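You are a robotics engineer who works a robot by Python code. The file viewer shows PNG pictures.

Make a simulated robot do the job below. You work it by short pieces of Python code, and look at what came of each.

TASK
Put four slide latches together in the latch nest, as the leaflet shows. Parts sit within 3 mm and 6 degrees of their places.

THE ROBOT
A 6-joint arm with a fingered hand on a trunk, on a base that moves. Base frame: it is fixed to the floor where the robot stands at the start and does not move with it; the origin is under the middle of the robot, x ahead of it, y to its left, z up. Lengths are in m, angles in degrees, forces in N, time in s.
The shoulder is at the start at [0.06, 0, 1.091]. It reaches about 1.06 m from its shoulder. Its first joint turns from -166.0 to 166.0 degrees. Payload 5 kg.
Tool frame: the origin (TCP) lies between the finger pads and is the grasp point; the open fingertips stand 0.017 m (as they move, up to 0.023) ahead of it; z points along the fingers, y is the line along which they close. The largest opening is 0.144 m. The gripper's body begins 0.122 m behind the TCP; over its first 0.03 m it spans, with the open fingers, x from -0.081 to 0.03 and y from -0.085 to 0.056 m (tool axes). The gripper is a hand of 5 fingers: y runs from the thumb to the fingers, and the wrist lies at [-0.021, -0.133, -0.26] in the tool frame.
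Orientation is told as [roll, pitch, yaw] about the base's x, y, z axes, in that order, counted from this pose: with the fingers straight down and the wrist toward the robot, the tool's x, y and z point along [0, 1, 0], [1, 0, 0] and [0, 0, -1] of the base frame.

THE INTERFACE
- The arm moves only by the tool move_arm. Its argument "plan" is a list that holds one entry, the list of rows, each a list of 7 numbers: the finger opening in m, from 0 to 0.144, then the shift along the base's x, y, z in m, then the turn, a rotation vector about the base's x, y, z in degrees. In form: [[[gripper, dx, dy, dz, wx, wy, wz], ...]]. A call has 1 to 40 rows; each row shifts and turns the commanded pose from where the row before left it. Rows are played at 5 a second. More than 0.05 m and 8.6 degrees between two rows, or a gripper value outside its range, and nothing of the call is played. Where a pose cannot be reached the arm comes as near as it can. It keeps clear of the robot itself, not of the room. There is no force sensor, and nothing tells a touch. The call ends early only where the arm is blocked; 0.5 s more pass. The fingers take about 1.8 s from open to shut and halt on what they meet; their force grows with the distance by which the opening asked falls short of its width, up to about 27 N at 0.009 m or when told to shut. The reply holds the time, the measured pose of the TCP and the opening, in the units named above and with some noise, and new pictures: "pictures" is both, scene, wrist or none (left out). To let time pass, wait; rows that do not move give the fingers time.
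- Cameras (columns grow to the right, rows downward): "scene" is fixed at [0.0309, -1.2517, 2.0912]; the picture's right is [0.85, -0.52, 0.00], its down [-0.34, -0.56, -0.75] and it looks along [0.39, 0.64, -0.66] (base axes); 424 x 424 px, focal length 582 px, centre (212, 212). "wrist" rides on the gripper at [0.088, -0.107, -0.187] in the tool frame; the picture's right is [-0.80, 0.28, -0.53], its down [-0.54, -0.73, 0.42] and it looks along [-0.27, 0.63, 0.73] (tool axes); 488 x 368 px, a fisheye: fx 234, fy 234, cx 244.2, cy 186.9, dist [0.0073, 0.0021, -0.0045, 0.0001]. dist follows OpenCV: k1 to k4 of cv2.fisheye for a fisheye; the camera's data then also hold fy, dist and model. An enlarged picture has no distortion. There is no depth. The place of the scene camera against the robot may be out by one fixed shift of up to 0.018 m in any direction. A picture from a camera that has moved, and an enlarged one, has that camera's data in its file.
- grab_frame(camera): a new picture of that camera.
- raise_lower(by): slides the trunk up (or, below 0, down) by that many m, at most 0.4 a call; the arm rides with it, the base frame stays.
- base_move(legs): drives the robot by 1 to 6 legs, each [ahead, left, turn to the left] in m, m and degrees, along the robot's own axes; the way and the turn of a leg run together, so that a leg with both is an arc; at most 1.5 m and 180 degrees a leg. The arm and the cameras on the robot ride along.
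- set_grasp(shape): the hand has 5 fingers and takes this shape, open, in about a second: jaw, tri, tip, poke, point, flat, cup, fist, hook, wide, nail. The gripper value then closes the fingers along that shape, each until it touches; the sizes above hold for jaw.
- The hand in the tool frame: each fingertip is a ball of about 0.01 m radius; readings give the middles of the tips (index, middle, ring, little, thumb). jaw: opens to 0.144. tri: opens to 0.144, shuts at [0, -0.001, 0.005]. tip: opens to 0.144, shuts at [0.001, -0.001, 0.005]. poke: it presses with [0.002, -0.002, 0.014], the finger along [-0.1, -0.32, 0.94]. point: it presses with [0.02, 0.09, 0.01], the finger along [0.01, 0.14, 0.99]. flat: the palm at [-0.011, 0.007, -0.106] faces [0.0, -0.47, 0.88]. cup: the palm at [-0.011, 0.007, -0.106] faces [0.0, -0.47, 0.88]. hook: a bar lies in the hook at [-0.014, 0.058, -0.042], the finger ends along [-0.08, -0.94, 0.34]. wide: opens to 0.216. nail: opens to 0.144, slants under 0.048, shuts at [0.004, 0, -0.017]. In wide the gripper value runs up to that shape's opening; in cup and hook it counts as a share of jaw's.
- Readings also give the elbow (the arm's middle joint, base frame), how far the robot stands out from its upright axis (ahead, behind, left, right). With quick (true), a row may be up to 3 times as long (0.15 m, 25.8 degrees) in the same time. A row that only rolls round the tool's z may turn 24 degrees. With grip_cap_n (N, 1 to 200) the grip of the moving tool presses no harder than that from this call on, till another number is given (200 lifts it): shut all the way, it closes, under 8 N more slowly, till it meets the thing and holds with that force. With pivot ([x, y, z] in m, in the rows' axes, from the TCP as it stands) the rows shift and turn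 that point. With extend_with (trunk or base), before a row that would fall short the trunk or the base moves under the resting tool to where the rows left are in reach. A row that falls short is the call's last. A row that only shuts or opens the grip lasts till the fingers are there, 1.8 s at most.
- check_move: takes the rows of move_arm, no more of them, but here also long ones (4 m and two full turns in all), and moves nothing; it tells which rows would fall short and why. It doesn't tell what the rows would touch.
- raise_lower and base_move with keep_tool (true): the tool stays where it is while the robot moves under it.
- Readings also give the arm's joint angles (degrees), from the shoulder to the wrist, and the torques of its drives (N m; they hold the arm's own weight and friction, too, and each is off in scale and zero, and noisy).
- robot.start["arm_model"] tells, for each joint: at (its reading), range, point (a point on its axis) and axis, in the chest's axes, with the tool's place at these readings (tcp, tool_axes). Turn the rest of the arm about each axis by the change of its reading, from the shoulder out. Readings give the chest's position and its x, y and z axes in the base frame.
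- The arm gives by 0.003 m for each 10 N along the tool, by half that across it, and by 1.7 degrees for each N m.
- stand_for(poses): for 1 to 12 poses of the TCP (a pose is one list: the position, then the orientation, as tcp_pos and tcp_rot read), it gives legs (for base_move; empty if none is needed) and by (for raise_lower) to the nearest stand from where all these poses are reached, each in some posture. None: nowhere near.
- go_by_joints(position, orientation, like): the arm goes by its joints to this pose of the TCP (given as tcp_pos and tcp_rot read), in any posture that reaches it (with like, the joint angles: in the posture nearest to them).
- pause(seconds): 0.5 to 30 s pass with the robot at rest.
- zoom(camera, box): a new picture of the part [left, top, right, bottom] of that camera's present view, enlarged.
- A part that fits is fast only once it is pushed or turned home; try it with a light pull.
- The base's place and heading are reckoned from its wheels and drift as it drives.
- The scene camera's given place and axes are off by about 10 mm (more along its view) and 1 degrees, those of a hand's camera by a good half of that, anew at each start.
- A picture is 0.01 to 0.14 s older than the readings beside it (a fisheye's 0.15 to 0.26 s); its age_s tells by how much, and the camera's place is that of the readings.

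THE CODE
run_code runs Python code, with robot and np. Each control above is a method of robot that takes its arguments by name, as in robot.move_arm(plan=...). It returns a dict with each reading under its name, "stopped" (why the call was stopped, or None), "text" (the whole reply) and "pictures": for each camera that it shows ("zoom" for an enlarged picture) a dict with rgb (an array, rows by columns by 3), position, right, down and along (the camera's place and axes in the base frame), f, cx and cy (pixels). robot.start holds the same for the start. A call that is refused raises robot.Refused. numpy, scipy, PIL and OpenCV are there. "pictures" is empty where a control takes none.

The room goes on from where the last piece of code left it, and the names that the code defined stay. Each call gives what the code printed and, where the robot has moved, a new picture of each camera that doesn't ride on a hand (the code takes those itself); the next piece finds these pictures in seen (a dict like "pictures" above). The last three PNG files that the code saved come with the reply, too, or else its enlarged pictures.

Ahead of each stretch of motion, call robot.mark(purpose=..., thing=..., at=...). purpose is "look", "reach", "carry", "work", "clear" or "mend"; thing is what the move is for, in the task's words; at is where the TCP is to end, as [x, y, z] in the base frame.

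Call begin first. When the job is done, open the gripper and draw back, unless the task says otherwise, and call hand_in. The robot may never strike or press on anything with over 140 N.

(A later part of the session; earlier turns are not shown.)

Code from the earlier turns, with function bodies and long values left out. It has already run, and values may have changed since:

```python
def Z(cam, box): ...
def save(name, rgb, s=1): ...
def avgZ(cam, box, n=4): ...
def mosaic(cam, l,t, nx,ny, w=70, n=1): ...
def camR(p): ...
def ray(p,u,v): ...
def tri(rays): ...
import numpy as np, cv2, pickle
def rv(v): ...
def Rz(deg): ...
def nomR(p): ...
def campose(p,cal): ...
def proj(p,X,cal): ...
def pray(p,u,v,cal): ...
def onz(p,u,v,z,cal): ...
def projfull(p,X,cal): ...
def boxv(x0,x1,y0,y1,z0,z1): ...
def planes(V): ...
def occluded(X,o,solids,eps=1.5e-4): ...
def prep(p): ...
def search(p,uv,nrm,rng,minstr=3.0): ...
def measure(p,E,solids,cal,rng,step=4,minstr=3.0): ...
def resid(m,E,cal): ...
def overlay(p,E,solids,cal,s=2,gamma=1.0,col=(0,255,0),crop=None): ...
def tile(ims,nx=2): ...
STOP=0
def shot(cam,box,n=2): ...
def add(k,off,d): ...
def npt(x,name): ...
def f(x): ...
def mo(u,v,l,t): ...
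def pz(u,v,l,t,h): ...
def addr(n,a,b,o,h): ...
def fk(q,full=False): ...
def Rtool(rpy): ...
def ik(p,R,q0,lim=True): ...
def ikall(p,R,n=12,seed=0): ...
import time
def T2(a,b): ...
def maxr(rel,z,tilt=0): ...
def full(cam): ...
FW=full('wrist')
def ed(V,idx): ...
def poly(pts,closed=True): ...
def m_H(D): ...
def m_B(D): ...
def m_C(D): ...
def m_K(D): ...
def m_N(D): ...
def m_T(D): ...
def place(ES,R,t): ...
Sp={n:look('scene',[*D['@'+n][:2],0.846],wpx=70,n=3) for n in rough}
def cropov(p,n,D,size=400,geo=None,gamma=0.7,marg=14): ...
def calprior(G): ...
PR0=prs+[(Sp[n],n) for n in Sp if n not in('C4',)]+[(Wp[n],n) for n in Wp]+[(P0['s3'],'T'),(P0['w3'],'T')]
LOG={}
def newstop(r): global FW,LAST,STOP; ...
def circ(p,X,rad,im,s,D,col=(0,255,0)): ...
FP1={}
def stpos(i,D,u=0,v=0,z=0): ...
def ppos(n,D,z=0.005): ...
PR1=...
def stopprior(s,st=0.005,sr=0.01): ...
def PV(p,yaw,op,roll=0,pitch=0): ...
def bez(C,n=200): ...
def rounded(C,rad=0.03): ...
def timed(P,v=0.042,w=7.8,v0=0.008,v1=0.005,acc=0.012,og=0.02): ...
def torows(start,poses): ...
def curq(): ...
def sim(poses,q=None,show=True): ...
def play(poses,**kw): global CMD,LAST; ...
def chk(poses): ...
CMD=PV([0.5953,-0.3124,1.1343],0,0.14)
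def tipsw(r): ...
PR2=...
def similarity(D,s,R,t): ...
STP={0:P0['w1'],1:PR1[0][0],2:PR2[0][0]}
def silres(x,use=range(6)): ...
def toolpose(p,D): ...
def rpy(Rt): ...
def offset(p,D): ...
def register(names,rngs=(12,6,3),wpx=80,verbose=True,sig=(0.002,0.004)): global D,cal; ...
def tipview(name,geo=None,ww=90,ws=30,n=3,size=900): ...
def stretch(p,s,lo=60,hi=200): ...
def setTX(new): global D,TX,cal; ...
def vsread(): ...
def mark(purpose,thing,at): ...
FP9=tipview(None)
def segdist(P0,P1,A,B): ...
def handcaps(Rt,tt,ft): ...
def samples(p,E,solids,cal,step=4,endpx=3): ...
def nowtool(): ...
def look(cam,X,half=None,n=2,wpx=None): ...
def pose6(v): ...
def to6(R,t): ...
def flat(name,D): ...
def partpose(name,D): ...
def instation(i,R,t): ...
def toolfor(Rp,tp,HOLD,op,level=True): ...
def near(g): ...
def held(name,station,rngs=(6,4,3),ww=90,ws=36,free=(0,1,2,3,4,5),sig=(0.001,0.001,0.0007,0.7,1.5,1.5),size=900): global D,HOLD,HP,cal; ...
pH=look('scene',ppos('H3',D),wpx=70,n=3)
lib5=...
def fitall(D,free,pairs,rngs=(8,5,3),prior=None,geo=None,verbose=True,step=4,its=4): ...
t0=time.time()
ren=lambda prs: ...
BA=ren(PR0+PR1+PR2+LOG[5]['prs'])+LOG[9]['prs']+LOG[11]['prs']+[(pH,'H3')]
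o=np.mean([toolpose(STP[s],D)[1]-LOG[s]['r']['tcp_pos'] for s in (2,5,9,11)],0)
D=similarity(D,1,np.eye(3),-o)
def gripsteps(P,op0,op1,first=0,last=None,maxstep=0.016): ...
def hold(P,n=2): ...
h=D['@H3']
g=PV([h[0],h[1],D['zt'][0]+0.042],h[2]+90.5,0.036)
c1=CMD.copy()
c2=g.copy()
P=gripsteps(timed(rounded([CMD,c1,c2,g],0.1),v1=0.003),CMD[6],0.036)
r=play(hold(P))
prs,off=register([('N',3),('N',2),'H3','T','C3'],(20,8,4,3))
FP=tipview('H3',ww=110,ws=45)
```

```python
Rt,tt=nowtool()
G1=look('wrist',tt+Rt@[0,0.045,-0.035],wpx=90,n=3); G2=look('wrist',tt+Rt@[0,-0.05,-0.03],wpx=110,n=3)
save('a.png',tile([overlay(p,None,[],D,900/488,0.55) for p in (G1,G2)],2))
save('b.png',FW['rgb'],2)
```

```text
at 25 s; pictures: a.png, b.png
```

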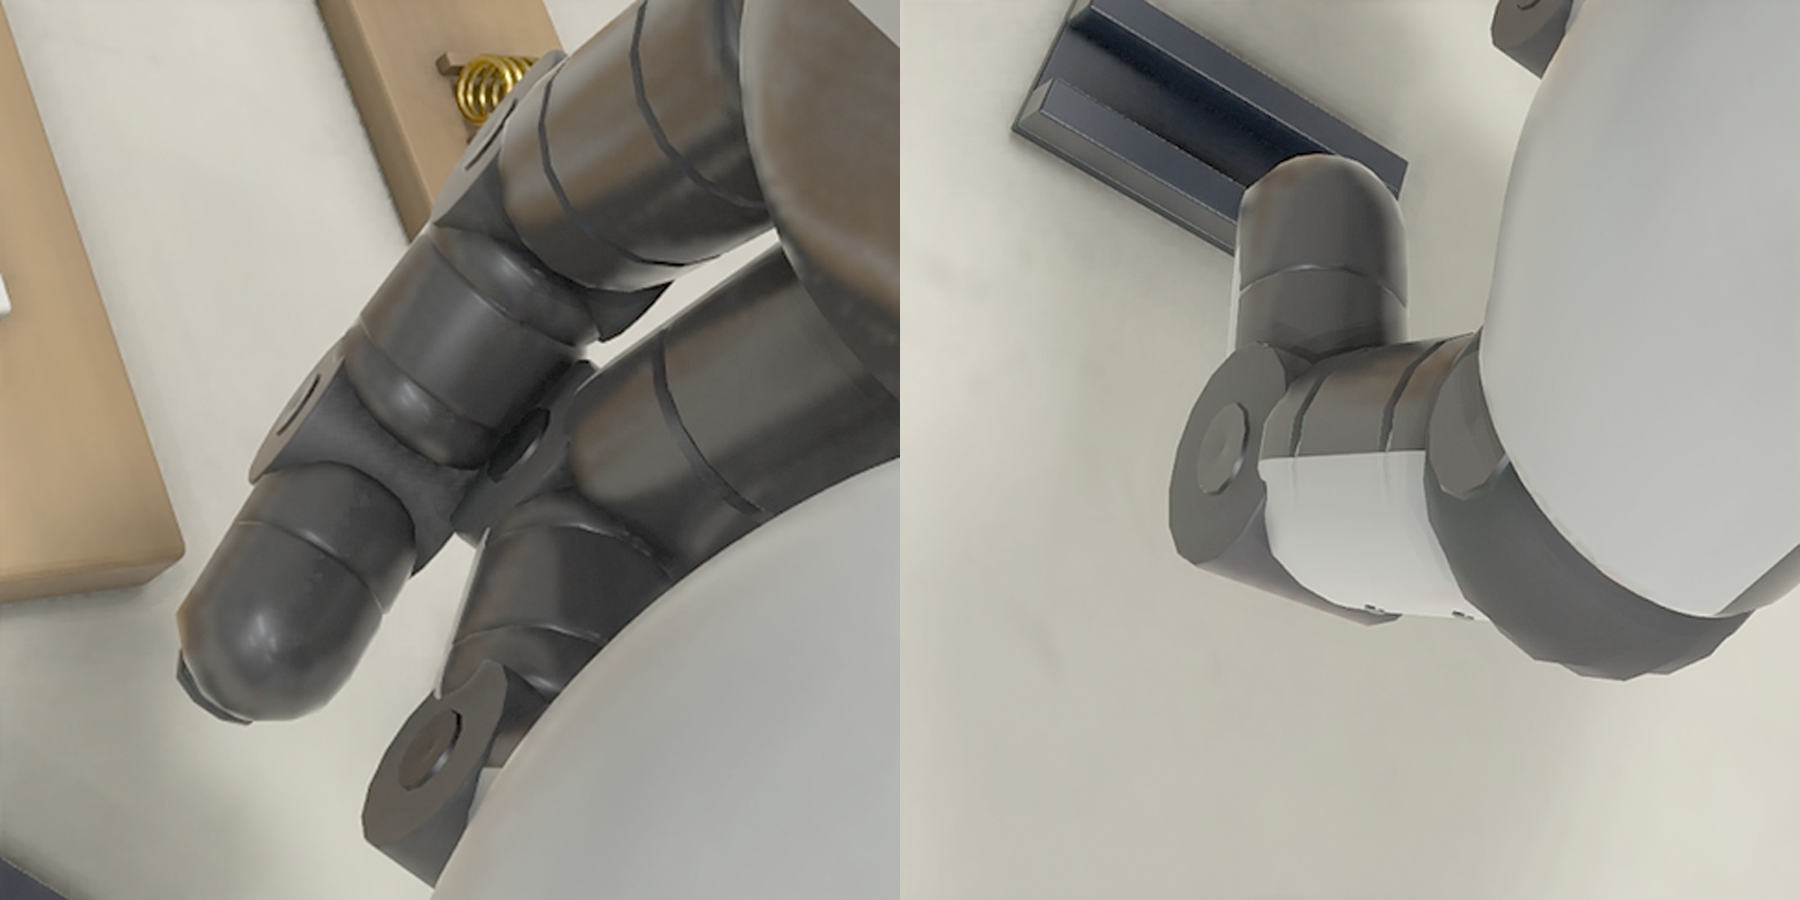

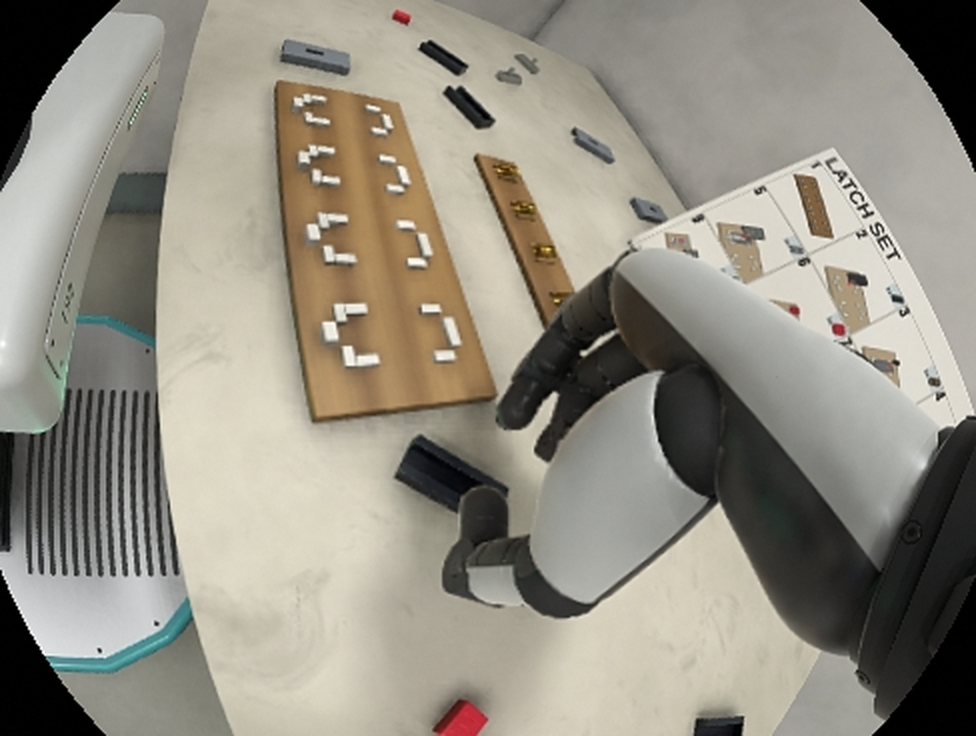

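```python
def toolray(p,u,v,k):
    o,d=pray(p,u*k,v*k,D); Rt,tt=toolpose(p if p['cam']=='wrist' else STP[p['stop']],D); return Rt.T@(o-tt),Rt.T@d
def atx(p,u,v,k,xs):
    o,d=toolray(p,u,v,k); return np.round([(o+d*(x-o[0])/d[0])*1000 for x in xs],1)
k=488/900
print('DIP',atx(G1,300,403,k,[0.012,0.015,0.018]));print('PIP',atx(G1,492,135,k,[0.014,0.018,0.022]))
print('IP',atx(G2,1222-900,448,k,[0.012,0.015,0.018]));print('MCP',atx(G2,1462-900,435,k,[0.012,0.016,0.02]))
print('IP back in scene',atx(FP['scene'],1338-900,685,424/900,[0.0,0.002,0.004]), toolray(FP['scene'],1338-900,685,424/900))
print('tip-shape stop 9: IP',atx(FP9['wrist'],395,617,k,[0.010,0.013,0.016]),'DIP',atx(FP9['wrist'],551,60,k,[0.010,0.013,0.016]))
print('stop1: IP',atx(FP1['wrist',4],972-640,116,488/640,[0.010,0.013,0.016]),'DIP',atx(FP1['wrist',0],260,262,488/640,[0.010,0.013,0.016]))
print('tri IP stop1', tri([toolray(FP1['wrist',4],972-640,116,488/640),toolray(FP1['scene',4],1760-1280,252,424/640)]))
print('idx ball',toolray(G1,268,632,k))
```

```text
DIP [[ 12.   50.1 -23.4]
 [ 15.   43.9 -30. ]
 [ 18.   37.6 -36.6]]
PIP [[ 14.   70.7 -51.9]
 [ 18.   61.  -59.4]
 [ 22.   51.3 -66.9]]
IP [[ 12.  -60.6 -27.4]
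 [ 15.  -62.5 -33.8]
 [ 18.  -64.4 -40.3]]
MCP [[ 12.  -63.9 -73.1]
 [ 16.  -66.3 -79.3]
 [ 20.  -68.7 -85.5]]
IP back in scene [[  0.  -39.5  12.8]
 [  2.  -20.2  34. ]
 [  4.   -0.8  55.1]] (array([-0.1138, -1.1392, -1.1933]), array([0.0696, 0.6721, 0.7371]))
tip-shape stop 9: IP [[ 10.  -32.4 -15.7]
 [ 13.  -35.4 -22.4]
 [ 16.  -38.3 -29.1]] DIP [[ 10.   39.3  -6. ]
 [ 13.   33.6 -13.1]
 [ 16.   27.9 -20.2]]
stop1: IP [[ 10.  -72.8 -15.2]
 [ 13.  -74.2 -21.9]
 [ 16.  -75.6 -28.7]] DIP [[ 10.   77.3  -5.3]
 [ 13.   70.1 -12.4]
 [ 16.   63.  -19.6]]
tri IP stop1 (array([ 0.0071, -0.0692, -0.0107]), [np.float64(0.0027116158342839493), np.float64(0.00271161583428397)])
idx ball (array([ 0.0882, -0.1092, -0.191 ]), array([-0.3564,  0.5745,  0.7369]))
at 25 s; pictures: none, as the robot has not moved
```

```python
D=fitall(D,['@H3'],[(prs[2][0],'H3')],(4,3)); cal=D; h=D['@H3']
def graspPV(c,yaw,z,op,off,tip=(0.0026,-0.0009)):
    p=np.array([c[0],c[1],z])-Rtool([0,0,yaw])@np.array([tip[0],tip[1],0]); return PV(p,yaw,op)-off*[1,1,1,0,0,1,0]
g=graspPV(h,h[2]+90,D['zt'][0]-0.0015,0.036,off); m=g.copy(); m[2]+=0.02
P=timed(bez([CMD,m,g]),v=0.015,v1=0.002,acc=0.005); print(P[:,2])
r=play(hold(P)); print(r['joint torques'],LOG[STOP]['r']['joint torques']); newstop(r)
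prs,off=register([('N',3),('N',2),'T','K2'],(12,6,4,3))
Rt,tt=nowtool(); print('tcp above table',tt[2]-D['zt'][0],Rt.T@(ppos('H3',D,0)-tt))
FP=tipview('H3',ww=110,ws=45)
```

```text
H3/w:342/342:0.29
[0.8849 0.8739 0.8629 0.8547 0.8494 0.847 ]
t 26.7 tcp-cmd mm [ 1.1 -0.8 -1. ] rot [ 0.  -0.1 -0.2] open 0.0356 tips [0.003, 0.0279, -0.0153] [0.0028, -0.0297, -0.0181]
[0.92, -19.39, -0.17, -9.7, 1.34, 1.85, -0.11] [0.55, -17.31, 0.01, -11.72, 1.55, 1.75, -0.08]
stop 13 tcp [0.5989, -0.2348, 0.846] [0.0, -0.1, 55.1] open 0.0356 cam in tool [  86.1524 -107.9355 -187.4887]
N/w:739/755:0.59 N/w:983/998:0.43 T/w:388/389:0.55 K2/w:73/73:0.82
stopcorr [-1.8  1.7 -0.4 -1.2  0.   0.3] true-cmd [ 0.05 -0.4  -1.23 -0.   -0.18 -0.23]
tcp above table -0.0034026940687965634 [ 0.0028 -0.0016 -0.0034]
at 27 s; pictures: scene, b.png
```

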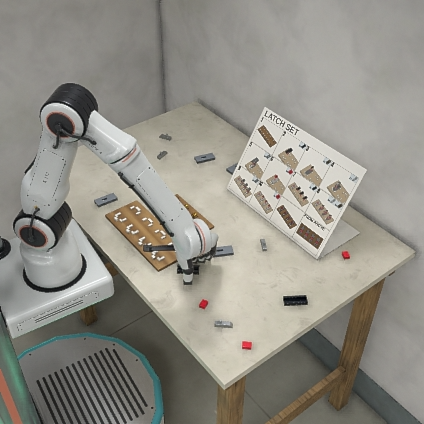

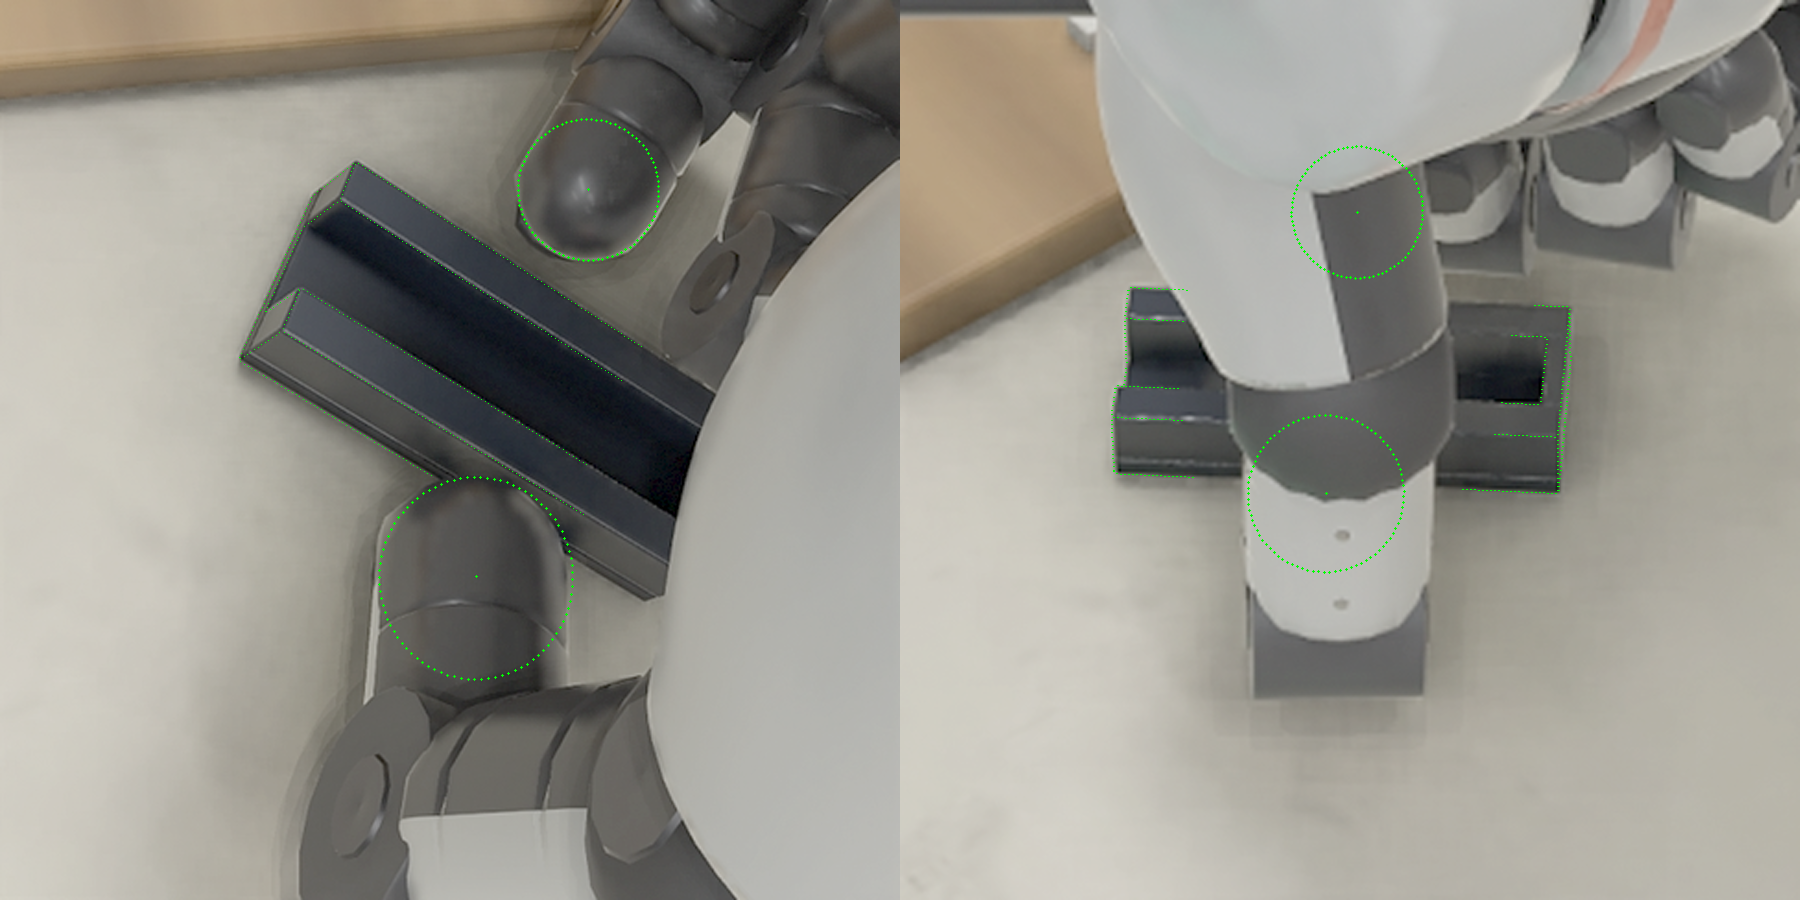

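```python
a=CMD.copy(); a[2]-=0.0015; b=a.copy(); b[2]-=0.0015
r=play(hold(np.array([a,b]))); print(r['joint torques'],LOG[STOP]['r']['joint torques']); newstop(r)
prs,off=register([('N',3),('N',2),'T','K2'],(12,6,4,3))
Rt,tt=nowtool(); print('tcp above table',tt[2]-D['zt'][0],Rt.T@(ppos('H3',D,0)-tt))
```

```text
t 27.6 tcp-cmd mm [ 1.   0.  -0.4] rot [ 0.  -0.3 -0.1] open 0.0361 tips [0.003, 0.0279, -0.0153] [0.0028, -0.0297, -0.0181]
[1.12, -18.19, -0.2, -10.31, 1.16, 1.49, -0.16] [0.92, -19.39, -0.17, -9.7, 1.34, 1.85, -0.11]
stop 14 tcp [0.5988, -0.234, 0.8436] [0.0, -0.3, 55.2] open 0.0361 cam in tool [  87.0872 -107.2798 -188.4643]
N/w:730/749:0.61 N/w:983/997:0.50 T/w:390/391:0.52 K2/w:72/73:0.61
stopcorr [-1.   0.2  0.1  0.1  1.7 -0.2] true-cmd [ 0.22 -0.43  0.61  0.02 -0.29 -0.25]
tcp above table -0.004557114950352159 [ 0.003  -0.0016 -0.0046]
at 28 s; pictures: scene, 716_zoom.png, 717_zoom.png, 718_zoom.png
```

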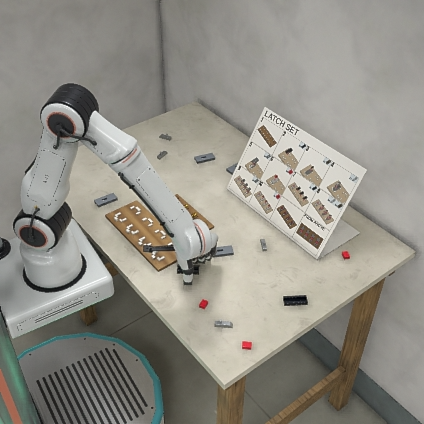

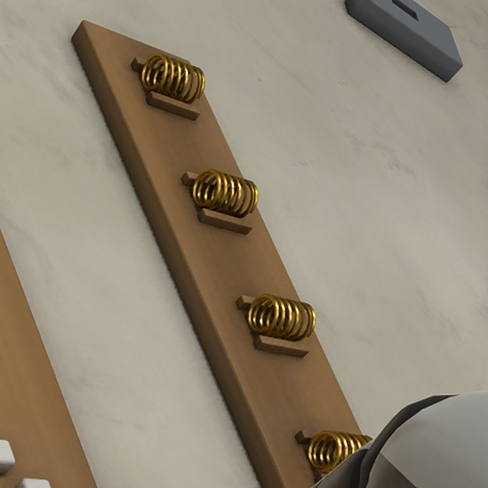

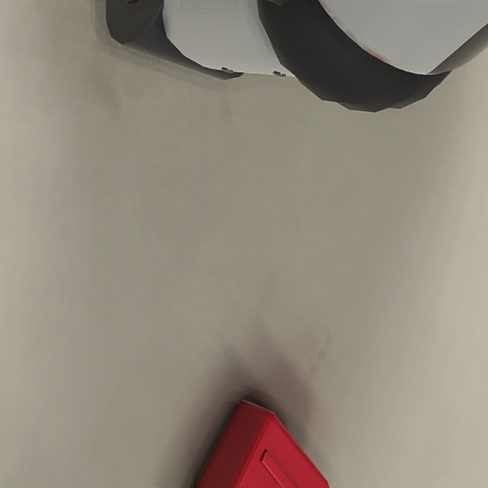

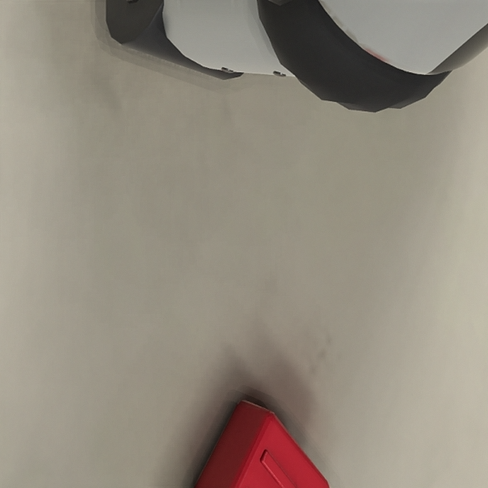

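```python
a=CMD.copy(); a[6]=0
r=play(hold(np.array([a]),2),grip_cap_n=10); print(r['joint torques']); newstop(r)
prs,off=register([('N',3),('N',2),'T'],(12,6,4,3))
Rt,tt=nowtool(); print('tcp above table',tt[2]-D['zt'][0])
Rp,tp=partpose('H3',D); HOLD=(Rt.T@Rp,Rt.T@(tp-tt))
held('H3',None,rngs=(12,6,4,3),sig=(0.002,0.002,0.001,3,2,3)); print(HOLD[1]*1000,D['#H3'][2]-D['zt'][0],D['#H3'][3:])
FP=tipview('H3',ww=110,ws=45)
```

```text
t 29.1 tcp-cmd mm [ 1.1  0.3 -0.9] rot [ 0.  -0.1 -0.2] open 0.0211 tips [0.0041, 0.0192, -0.016] [0.0026, -0.0228, -0.0179]
[1.0, -18.27, -0.13, -9.72, 0.93, 1.74, -0.08]
stop 15 tcp [0.5989, -0.2337, 0.8431] [0.0, -0.1, 55.1] open 0.0211 cam in tool [  87.0126 -107.9249 -188.0887]
N/w:729/749:0.55 N/w:996/1007:0.50 T/w:392/392:0.49
stopcorr [-1.1  0.2 -0.3  0.2  1.4 -0.3] true-cmd [ 0.27 -0.22 -0.33 -0.02 -0.25 -0.28]
tcp above table -0.005497186940532028
H3/w:388/391:0.18 H3/s:87/90:0.32
change [-0.01  1.15 -0.15  0.01 -0.54  0.31]
[ 3.5525 -0.9099 -5.3565] -0.00014571042623501285 [  0.0062  -0.5361 -34.747 ]
at 29 s; pictures: scene, b.png
```

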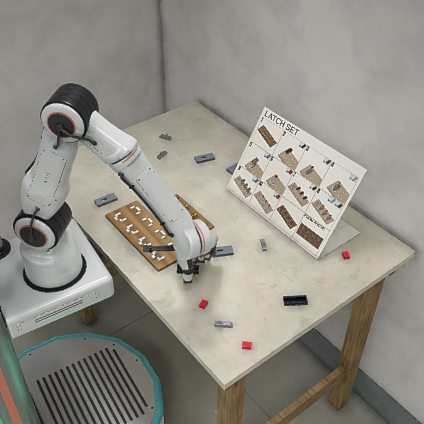

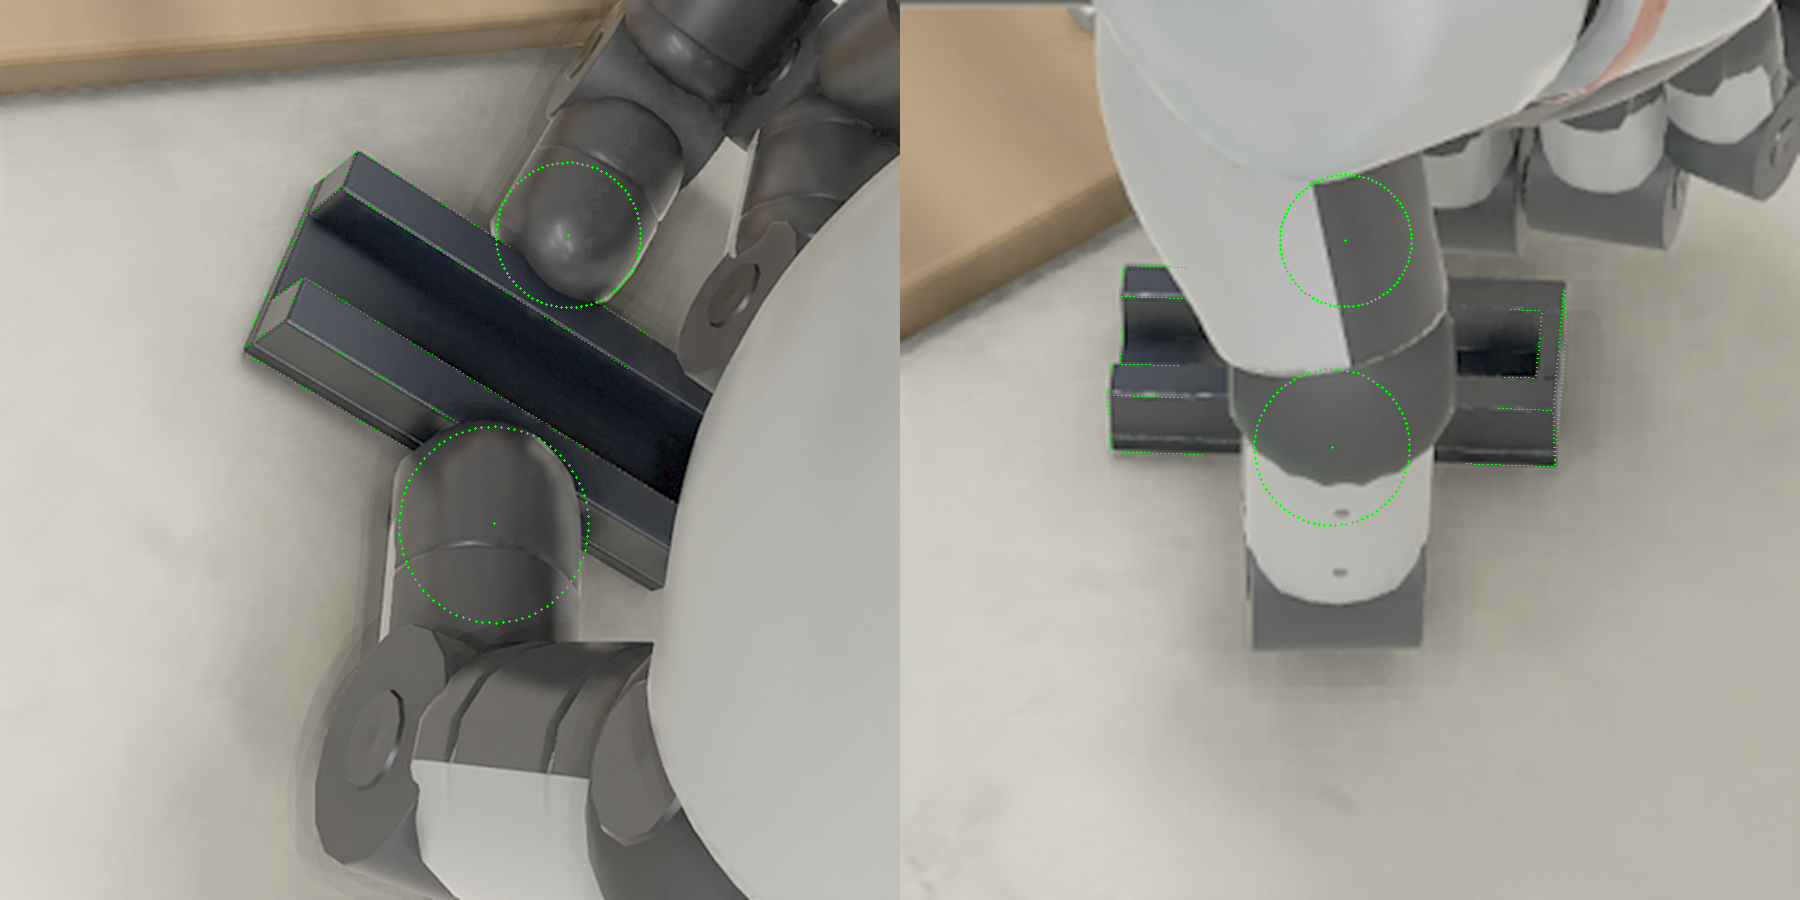

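```python
def carry(g,zc,v=0.026,lift=0.012,rad=0.03,via=None,w=7.0):
    a=CMD.copy(); a[2]=zc; b=g.copy(); b[2]=zc
    C=[CMD,a]+([] if via is None else via)+[b,g]
    P=timed(rounded(C,rad),v=v,w=w,v0=0.004,v1=0.003,acc=0.006); P[:,6]=CMD[6]
    return P
zb=lambda:D['zt'][0]+D['N'][3]
mark('carry','first latch housing to the left place of the nest',stpos(0,D,z=-0.005))
off11=offset(STP[11],D) if False else None
Rt11,tt11=toolpose(STP[11],D); o11=np.r_[tt11-LOG[11]['cmd'][:3],rpy(Rt11)-LOG[11]['cmd'][3:6],0]; print(o11)
g=toolfor(Rz(D['@N'][2]),stpos(0,D,z=0.009),HOLD,0)-o11*[1,1,1,0,0,1,0]; print(g)
P=carry(g,zb()+0.026+HOLD[1][2],rad=0.025); Q,e=sim(P); print(np.round(P[:,:3],3).T)
r=play(hold(P)); print(r['joint torques'],r['joint angles']); newstop(r)
prs,off=register([('N',0),('N',1),('N',2),'T','C2'],(16,8,4,3))
held('H3',0,rngs=(8,4,3))
```

```text
[ 0.0008  0.0015  0.0003  0.1344 -0.0014 -0.452   0.    ]
[ 0.5541  0.0648  0.8635  0.      0.     96.2822  0.    ]
rows 19 ikerr 0.0 max step [4. 2. 2. 2. 2. 1.] end q [  -4.    5.  141.   37.   58. -148.] min [  -4.    1.  132.   28.   58. -152.] max [  43.   14.  142.   37.   66. -146.]
[[ 0.598  0.598  0.597  0.594  0.591  0.587  0.584  0.58   0.576  0.573  0.569  0.566  0.562  0.559  0.557  0.555  0.554  0.554  0.554]
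 [-0.234 -0.234 -0.23  -0.211 -0.186 -0.162 -0.137 -0.112 -0.088 -0.063 -0.038 -0.014  0.009  0.029  0.045  0.058  0.065  0.065  0.065]
 [ 0.849  0.859  0.874  0.881  0.881  0.881  0.881  0.881  0.881  0.881  0.881  0.881  0.881  0.881  0.881  0.879  0.873  0.867  0.863]]
t 33.5 tcp-cmd mm [ 0.8  0.7 -1.4] rot [ 0.2 -0.1 -0.4] open 0.0203 tips [0.0041, 0.0192, -0.016] [0.0026, -0.0228, -0.0179]
[1.18, -15.54, -0.36, -10.06, 1.34, 1.76, -0.1] [-4.3, 4.7, 0.0, 141.1, 36.9, 57.9, -147.6]
stop 16 tcp [0.5549, 0.0655, 0.8621] [0.2, -0.1, 95.9] open 0.0203 cam in tool [  86.7533 -107.091  -187.5855]
N/w:355/430:0.61 N/w:594/634:0.63 N/w:689/691:0.24 T/w:488/488:0.33 C2/w:326/328:0.24
stopcorr [-1.   0.3  0.6 -2.2  0.6 -0.1] true-cmd [ 0.75  0.8  -0.74  0.26 -0.13 -0.55]
H3/w:379/389:0.27 H3/s:108/111:0.20
change [ 0.17 -0.16 -0.66 -1.39  0.13 -0.3 ]
in station [ 0.1  -0.88  7.36 -1.5  -0.13 -0.4 ]
at 34 s; pictures: scene, b.png
```

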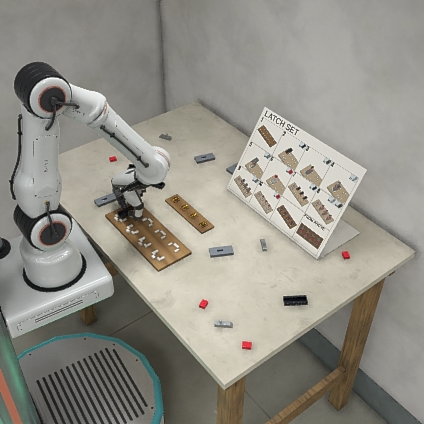

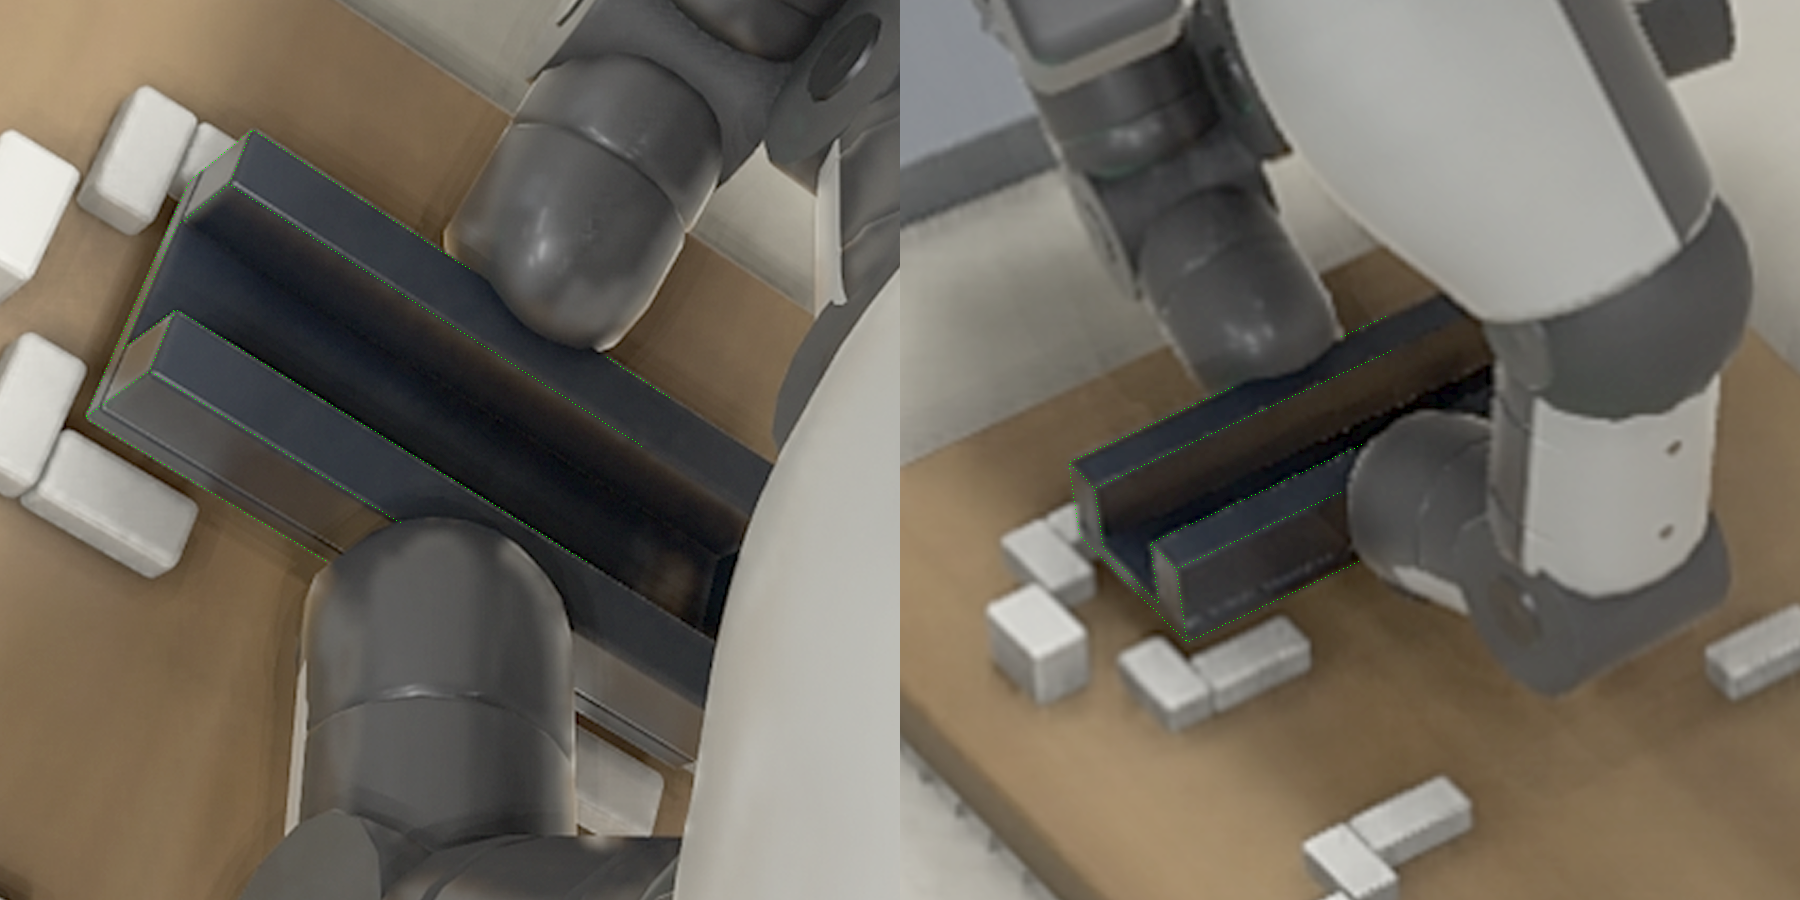

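```python
def correction(name,i,target,yaw=0.0):
    """commanded pose that takes the held part to target (u,v,z in mm) in station i"""
    Rp,tp=partpose(name,D); Rt,tt=nowtool(); e=instation(i,Rp,tp)
    dyaw=(yaw-e[5]+180)%360-180; Rn=Rz(D['@N'][2])
    tp2=stpos(i,D)+Rn@(np.array(target)/1000); tt2=tp2+Rz(dyaw)@(tt-tp)
    g=CMD.copy(); g[:3]+=tt2-tt; g[5]+=dyaw; return g
def insert(g,first=0.3,v=0.003):
    a=g.copy(); a[2]=CMD[2]+(g[2]-CMD[2])*first*0.5
    n=max(2,int(np.ceil((a[2]-g[2])/v))); return np.r_[[a],np.linspace(a,g,n+1)[1:]]
g=correction('H3',0,[0,0,-0.8]); print((g-CMD)*[1000,1000,1000,1,1,1,1])
r=play(hold(insert(g))); print(r['joint torques']); newstop(r)
prs,off=register([('N',0),('N',1),('N',2),'T','C2'],(8,4,3))
held('H3',0,rngs=(8,4,3))
```

```text
[-0.2047  0.8837 -8.1557  0.      0.      0.4019  0.    ]
t 34.8 tcp-cmd mm [1.  0.1 2. ] rot [ 0.   0.  -0.4] open 0.0216 tips [0.0036, 0.0194, -0.0163] [0.0045, -0.0231, -0.018]
[0.86, -14.63, -0.05, -9.82, 1.17, 1.23, -0.23]
stop 17 tcp [0.5549, 0.0658, 0.8573] [0.0, 0.0, 96.3] open 0.0216 cam in tool [  85.642  -106.8474 -187.9   ]
N/w:379/426:0.56 N/w:602/656:0.56 N/w:674/675:0.27 T/w:497/497:0.34 C2/w:324/326:0.24
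stopcorr [-0.5 -0.1 -0.  -1.7  0.1  1.6] true-cmd [ 1.9   0.71  2.4   0.17 -0.15 -0.44]
H3/w:360/383:0.33 H3/s:105/110:0.32
change [ 1.17  0.59  0.72  1.92 -6.23 -0.5 ]
in station [ 2.34  0.24  3.06  0.45 -6.45 -0.39]
at 35 s; pictures: scene, b.png
```

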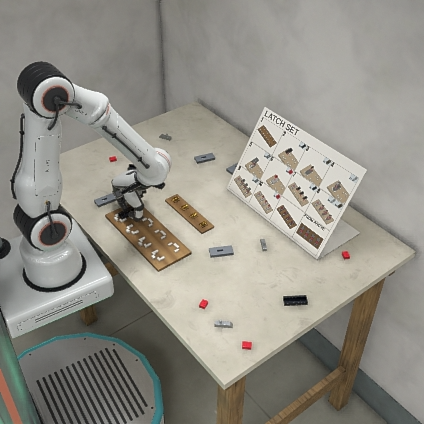

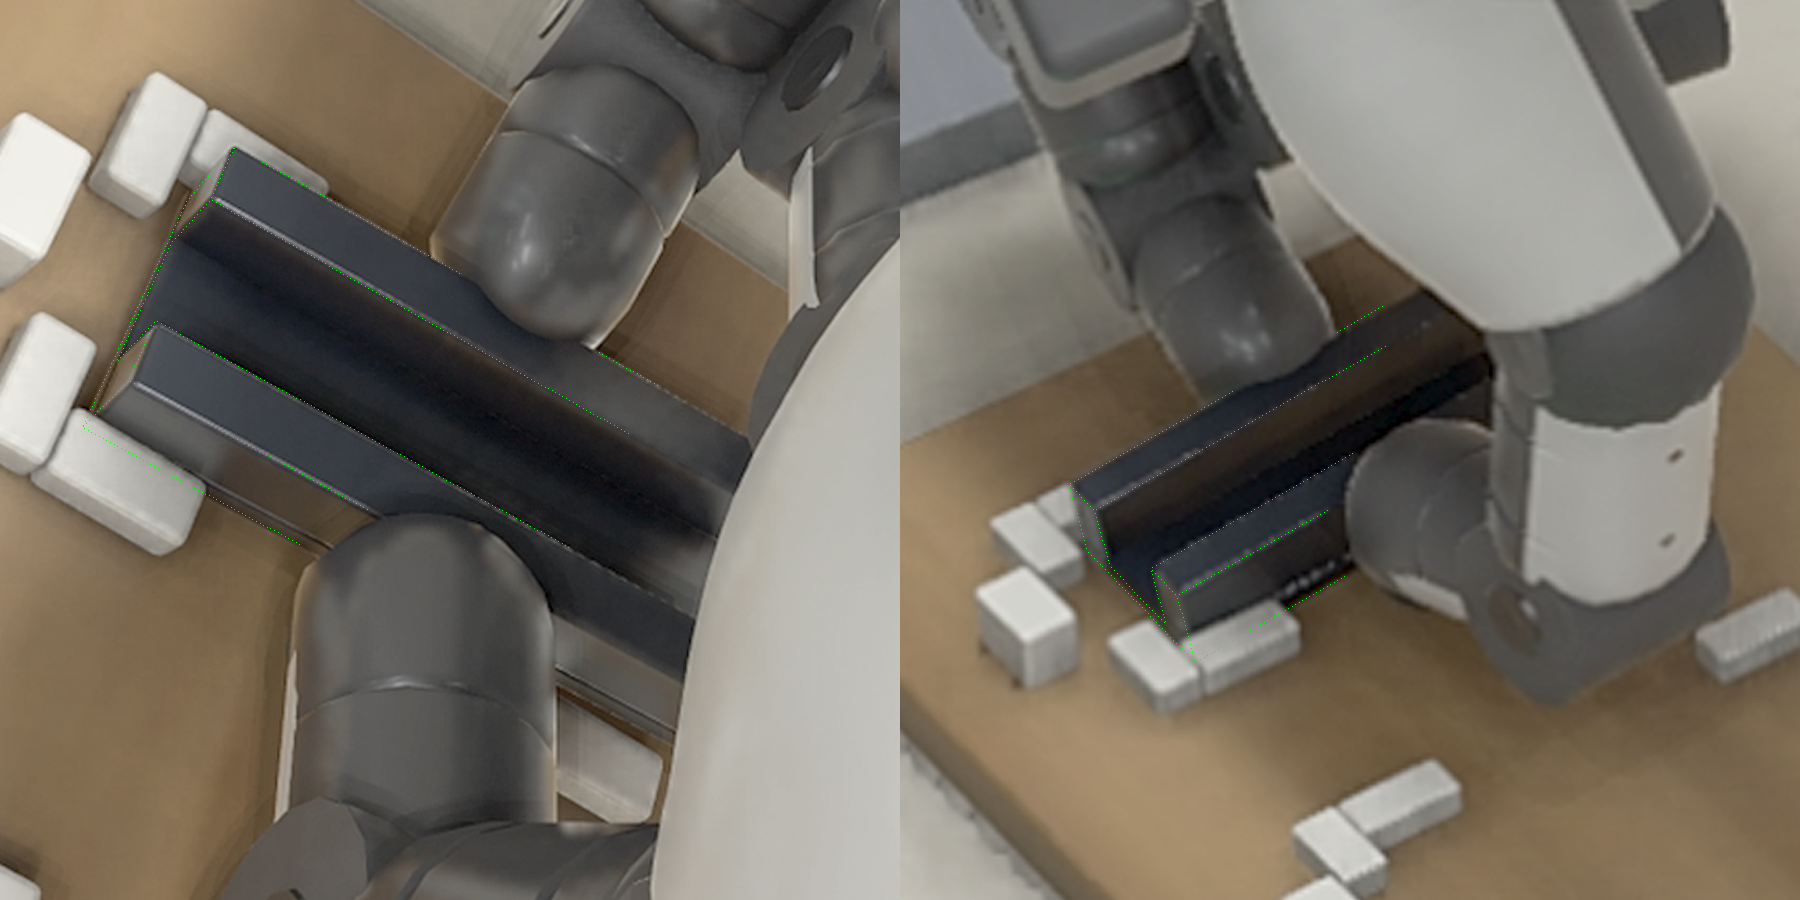

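```python
Rn=Rz(D['@N'][2])
a=CMD.copy(); a[:3]+=Rn@[-0.0012,0,0.0008]; b=CMD.copy(); b[:3]+=Rn@[-0.0022,0,0.0005]; c=CMD.copy(); c[:3]+=Rn@[-0.0019,0,-0.001]
r=play(hold(np.array([a,b,b,c]))); print(r['joint torques']); newstop(r)
prs,off=register([('N',1),('N',2),'T','C2'],(8,4,3))
held('H3',0,rngs=(16,8,4,3),sig=(0.001,0.001,0.0007,0.7,4,1.5))
```

```text
t 36.1 tcp-cmd mm [ 2.7 -0.5  3.1] rot [ 0.1  0.  -0.5] open 0.0215 tips [0.0036, 0.0194, -0.0163] [0.0033, -0.0238, -0.0194]
[0.77, -13.27, -0.13, -8.3, 0.62, 1.4, -0.07]
stop 18 tcp [0.5547, 0.065, 0.8574] [0.1, 0.0, 96.2] open 0.0215 cam in tool [  87.6714 -106.7915 -187.3473]
N/w:597/648:0.61 N/w:651/653:0.27 T/w:494/494:0.34 C2/w:317/319:0.26
stopcorr [ 0.6  0.3  0.  -0.5  0.1  1.6] true-cmd [ 2.81  0.51  3.18  0.18 -0.18 -0.48]
H3/w:363/390:0.20 H3/s:109/116:0.38
change [ 0.34 -0.28  0.83  0.25 -1.64 -1.16]
in station [ 1.64 -0.37  3.67  0.72 -8.08 -1.6 ]
at 36 s; pictures: scene, b.png
```

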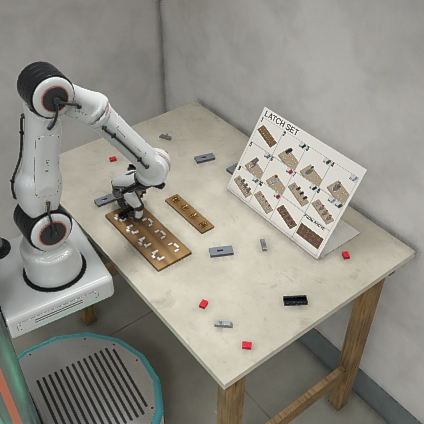

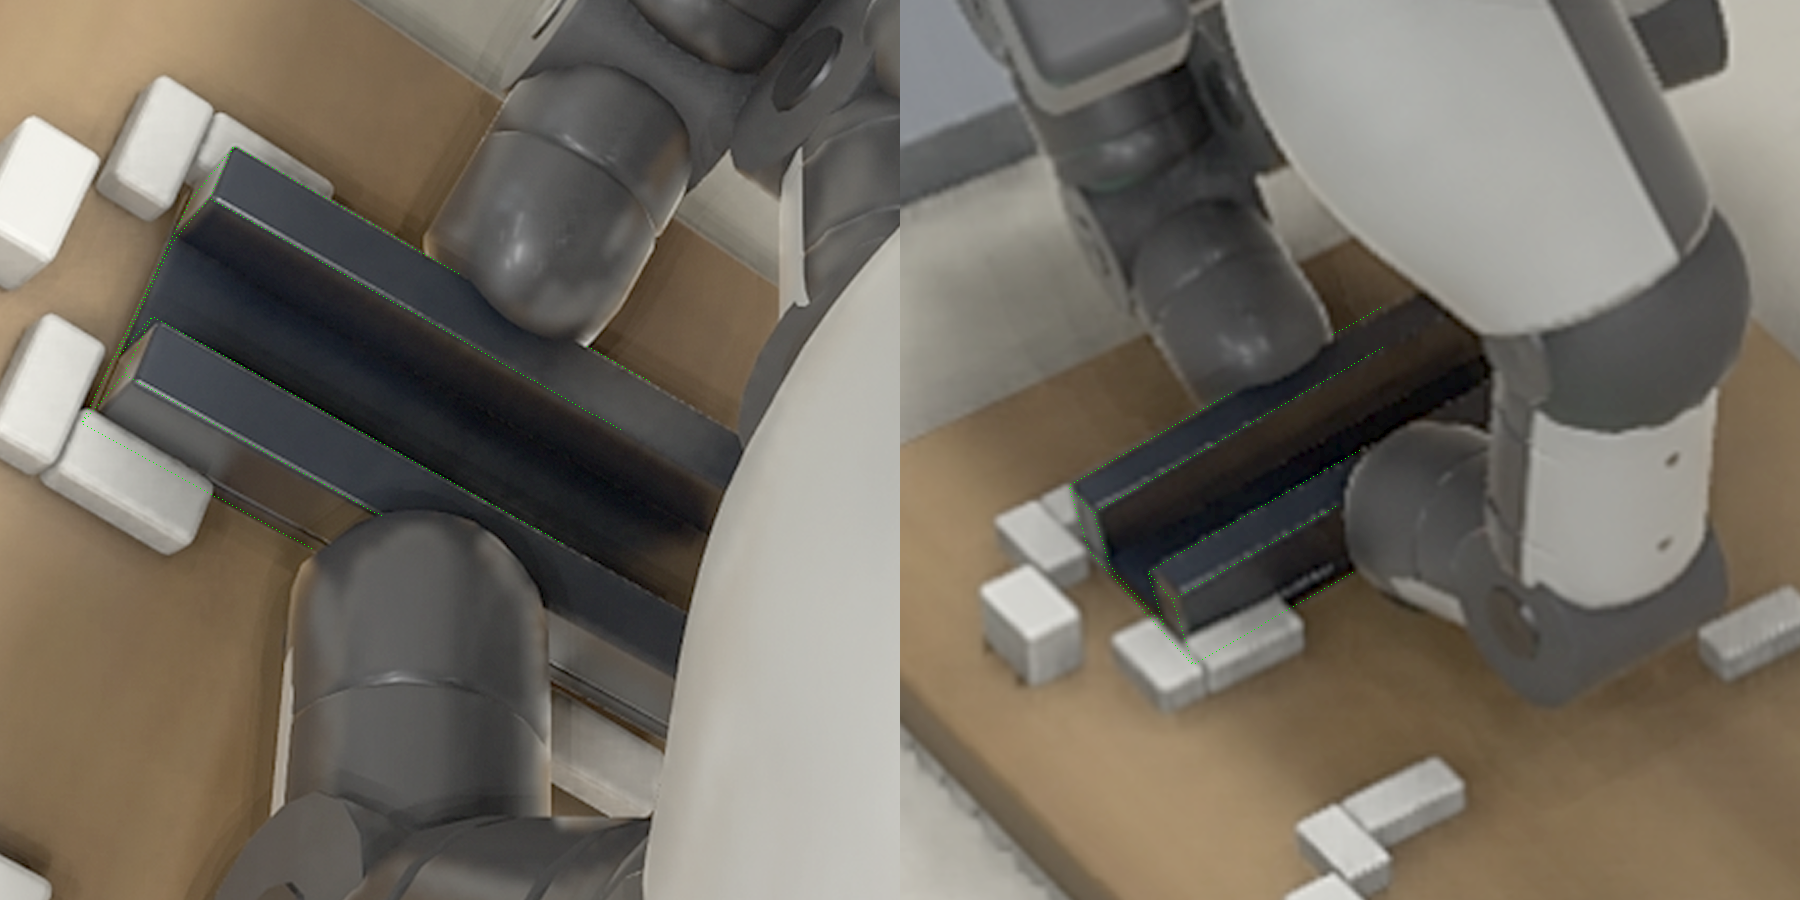

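```python
def nestsolids(i):
    S=flat('N',D)[1]; return S[1+8*i:9+8*i]
def cropov(p,n,D,size=400,geo=None,gamma=0.7,marg=14,also=()):
    E,S=(geo or flat)(n,D); uv=proj(p,E.reshape(-1,3),D); c=(uv.max(0)+uv.min(0))/2; h=max(uv.max(0)-uv.min(0))/2+marg
    s=size/2/h; q=dict(p); M=np.array([[s,0,size/2-s*c[0]+(s-1)/2],[0,s,size/2-s*c[1]+(s-1)/2]])
    q['rgb']=cv2.warpAffine(p['rgb'],M,(size,size),flags=cv2.INTER_CUBIC); q['f']=p['f']*s;q['cx']=(p['cx']-c[0])*s+size/2;q['cy']=(p['cy']-c[1])*s+size/2; q.pop('mask',None)
    im=overlay(q,E,S+p.get('occ',[]),D,1,gamma)
    for a in also:
        E2,S2=flat(a,D); q['rgb']=im; im=overlay(q,E2,S+S2,D,1,1.0,col=(255,0,255))
    return im
for p in HP: p['occ']=nestsolids(0)
for use in (HP,HP[:1],HP[1:]):
    G=fitall(D,['#H3'],[(p,'H3') for p in use],(6,4,3,2),step=2,prior=lambda G:(G['#H3']-D['#H3'])/np.array([.002,.002,.002,2,6,4])*0.3)
    print(np.round(instation(0,*partpose('H3',G)),2))
    if len(use)==2: G2=G
D=G2; cal=D
save('b.png',tile([cropov(p,'H3',D,950,gamma=0.55,marg=30,also=['N']) for p in HP],2))
```

```text
H3/w:540/549:0.20 H3/s:150/161:0.43
[ 1.57 -0.43  3.8   0.78 -7.66 -1.25]
H3/w:549/557:0.16
[ 1.24 -1.25  4.98  0.28 -7.7  -1.32]
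H3/s:144/153:0.27
[  2.5    0.19   2.62   0.76 -12.31  -6.89]
at 36 s; pictures: b.png
```

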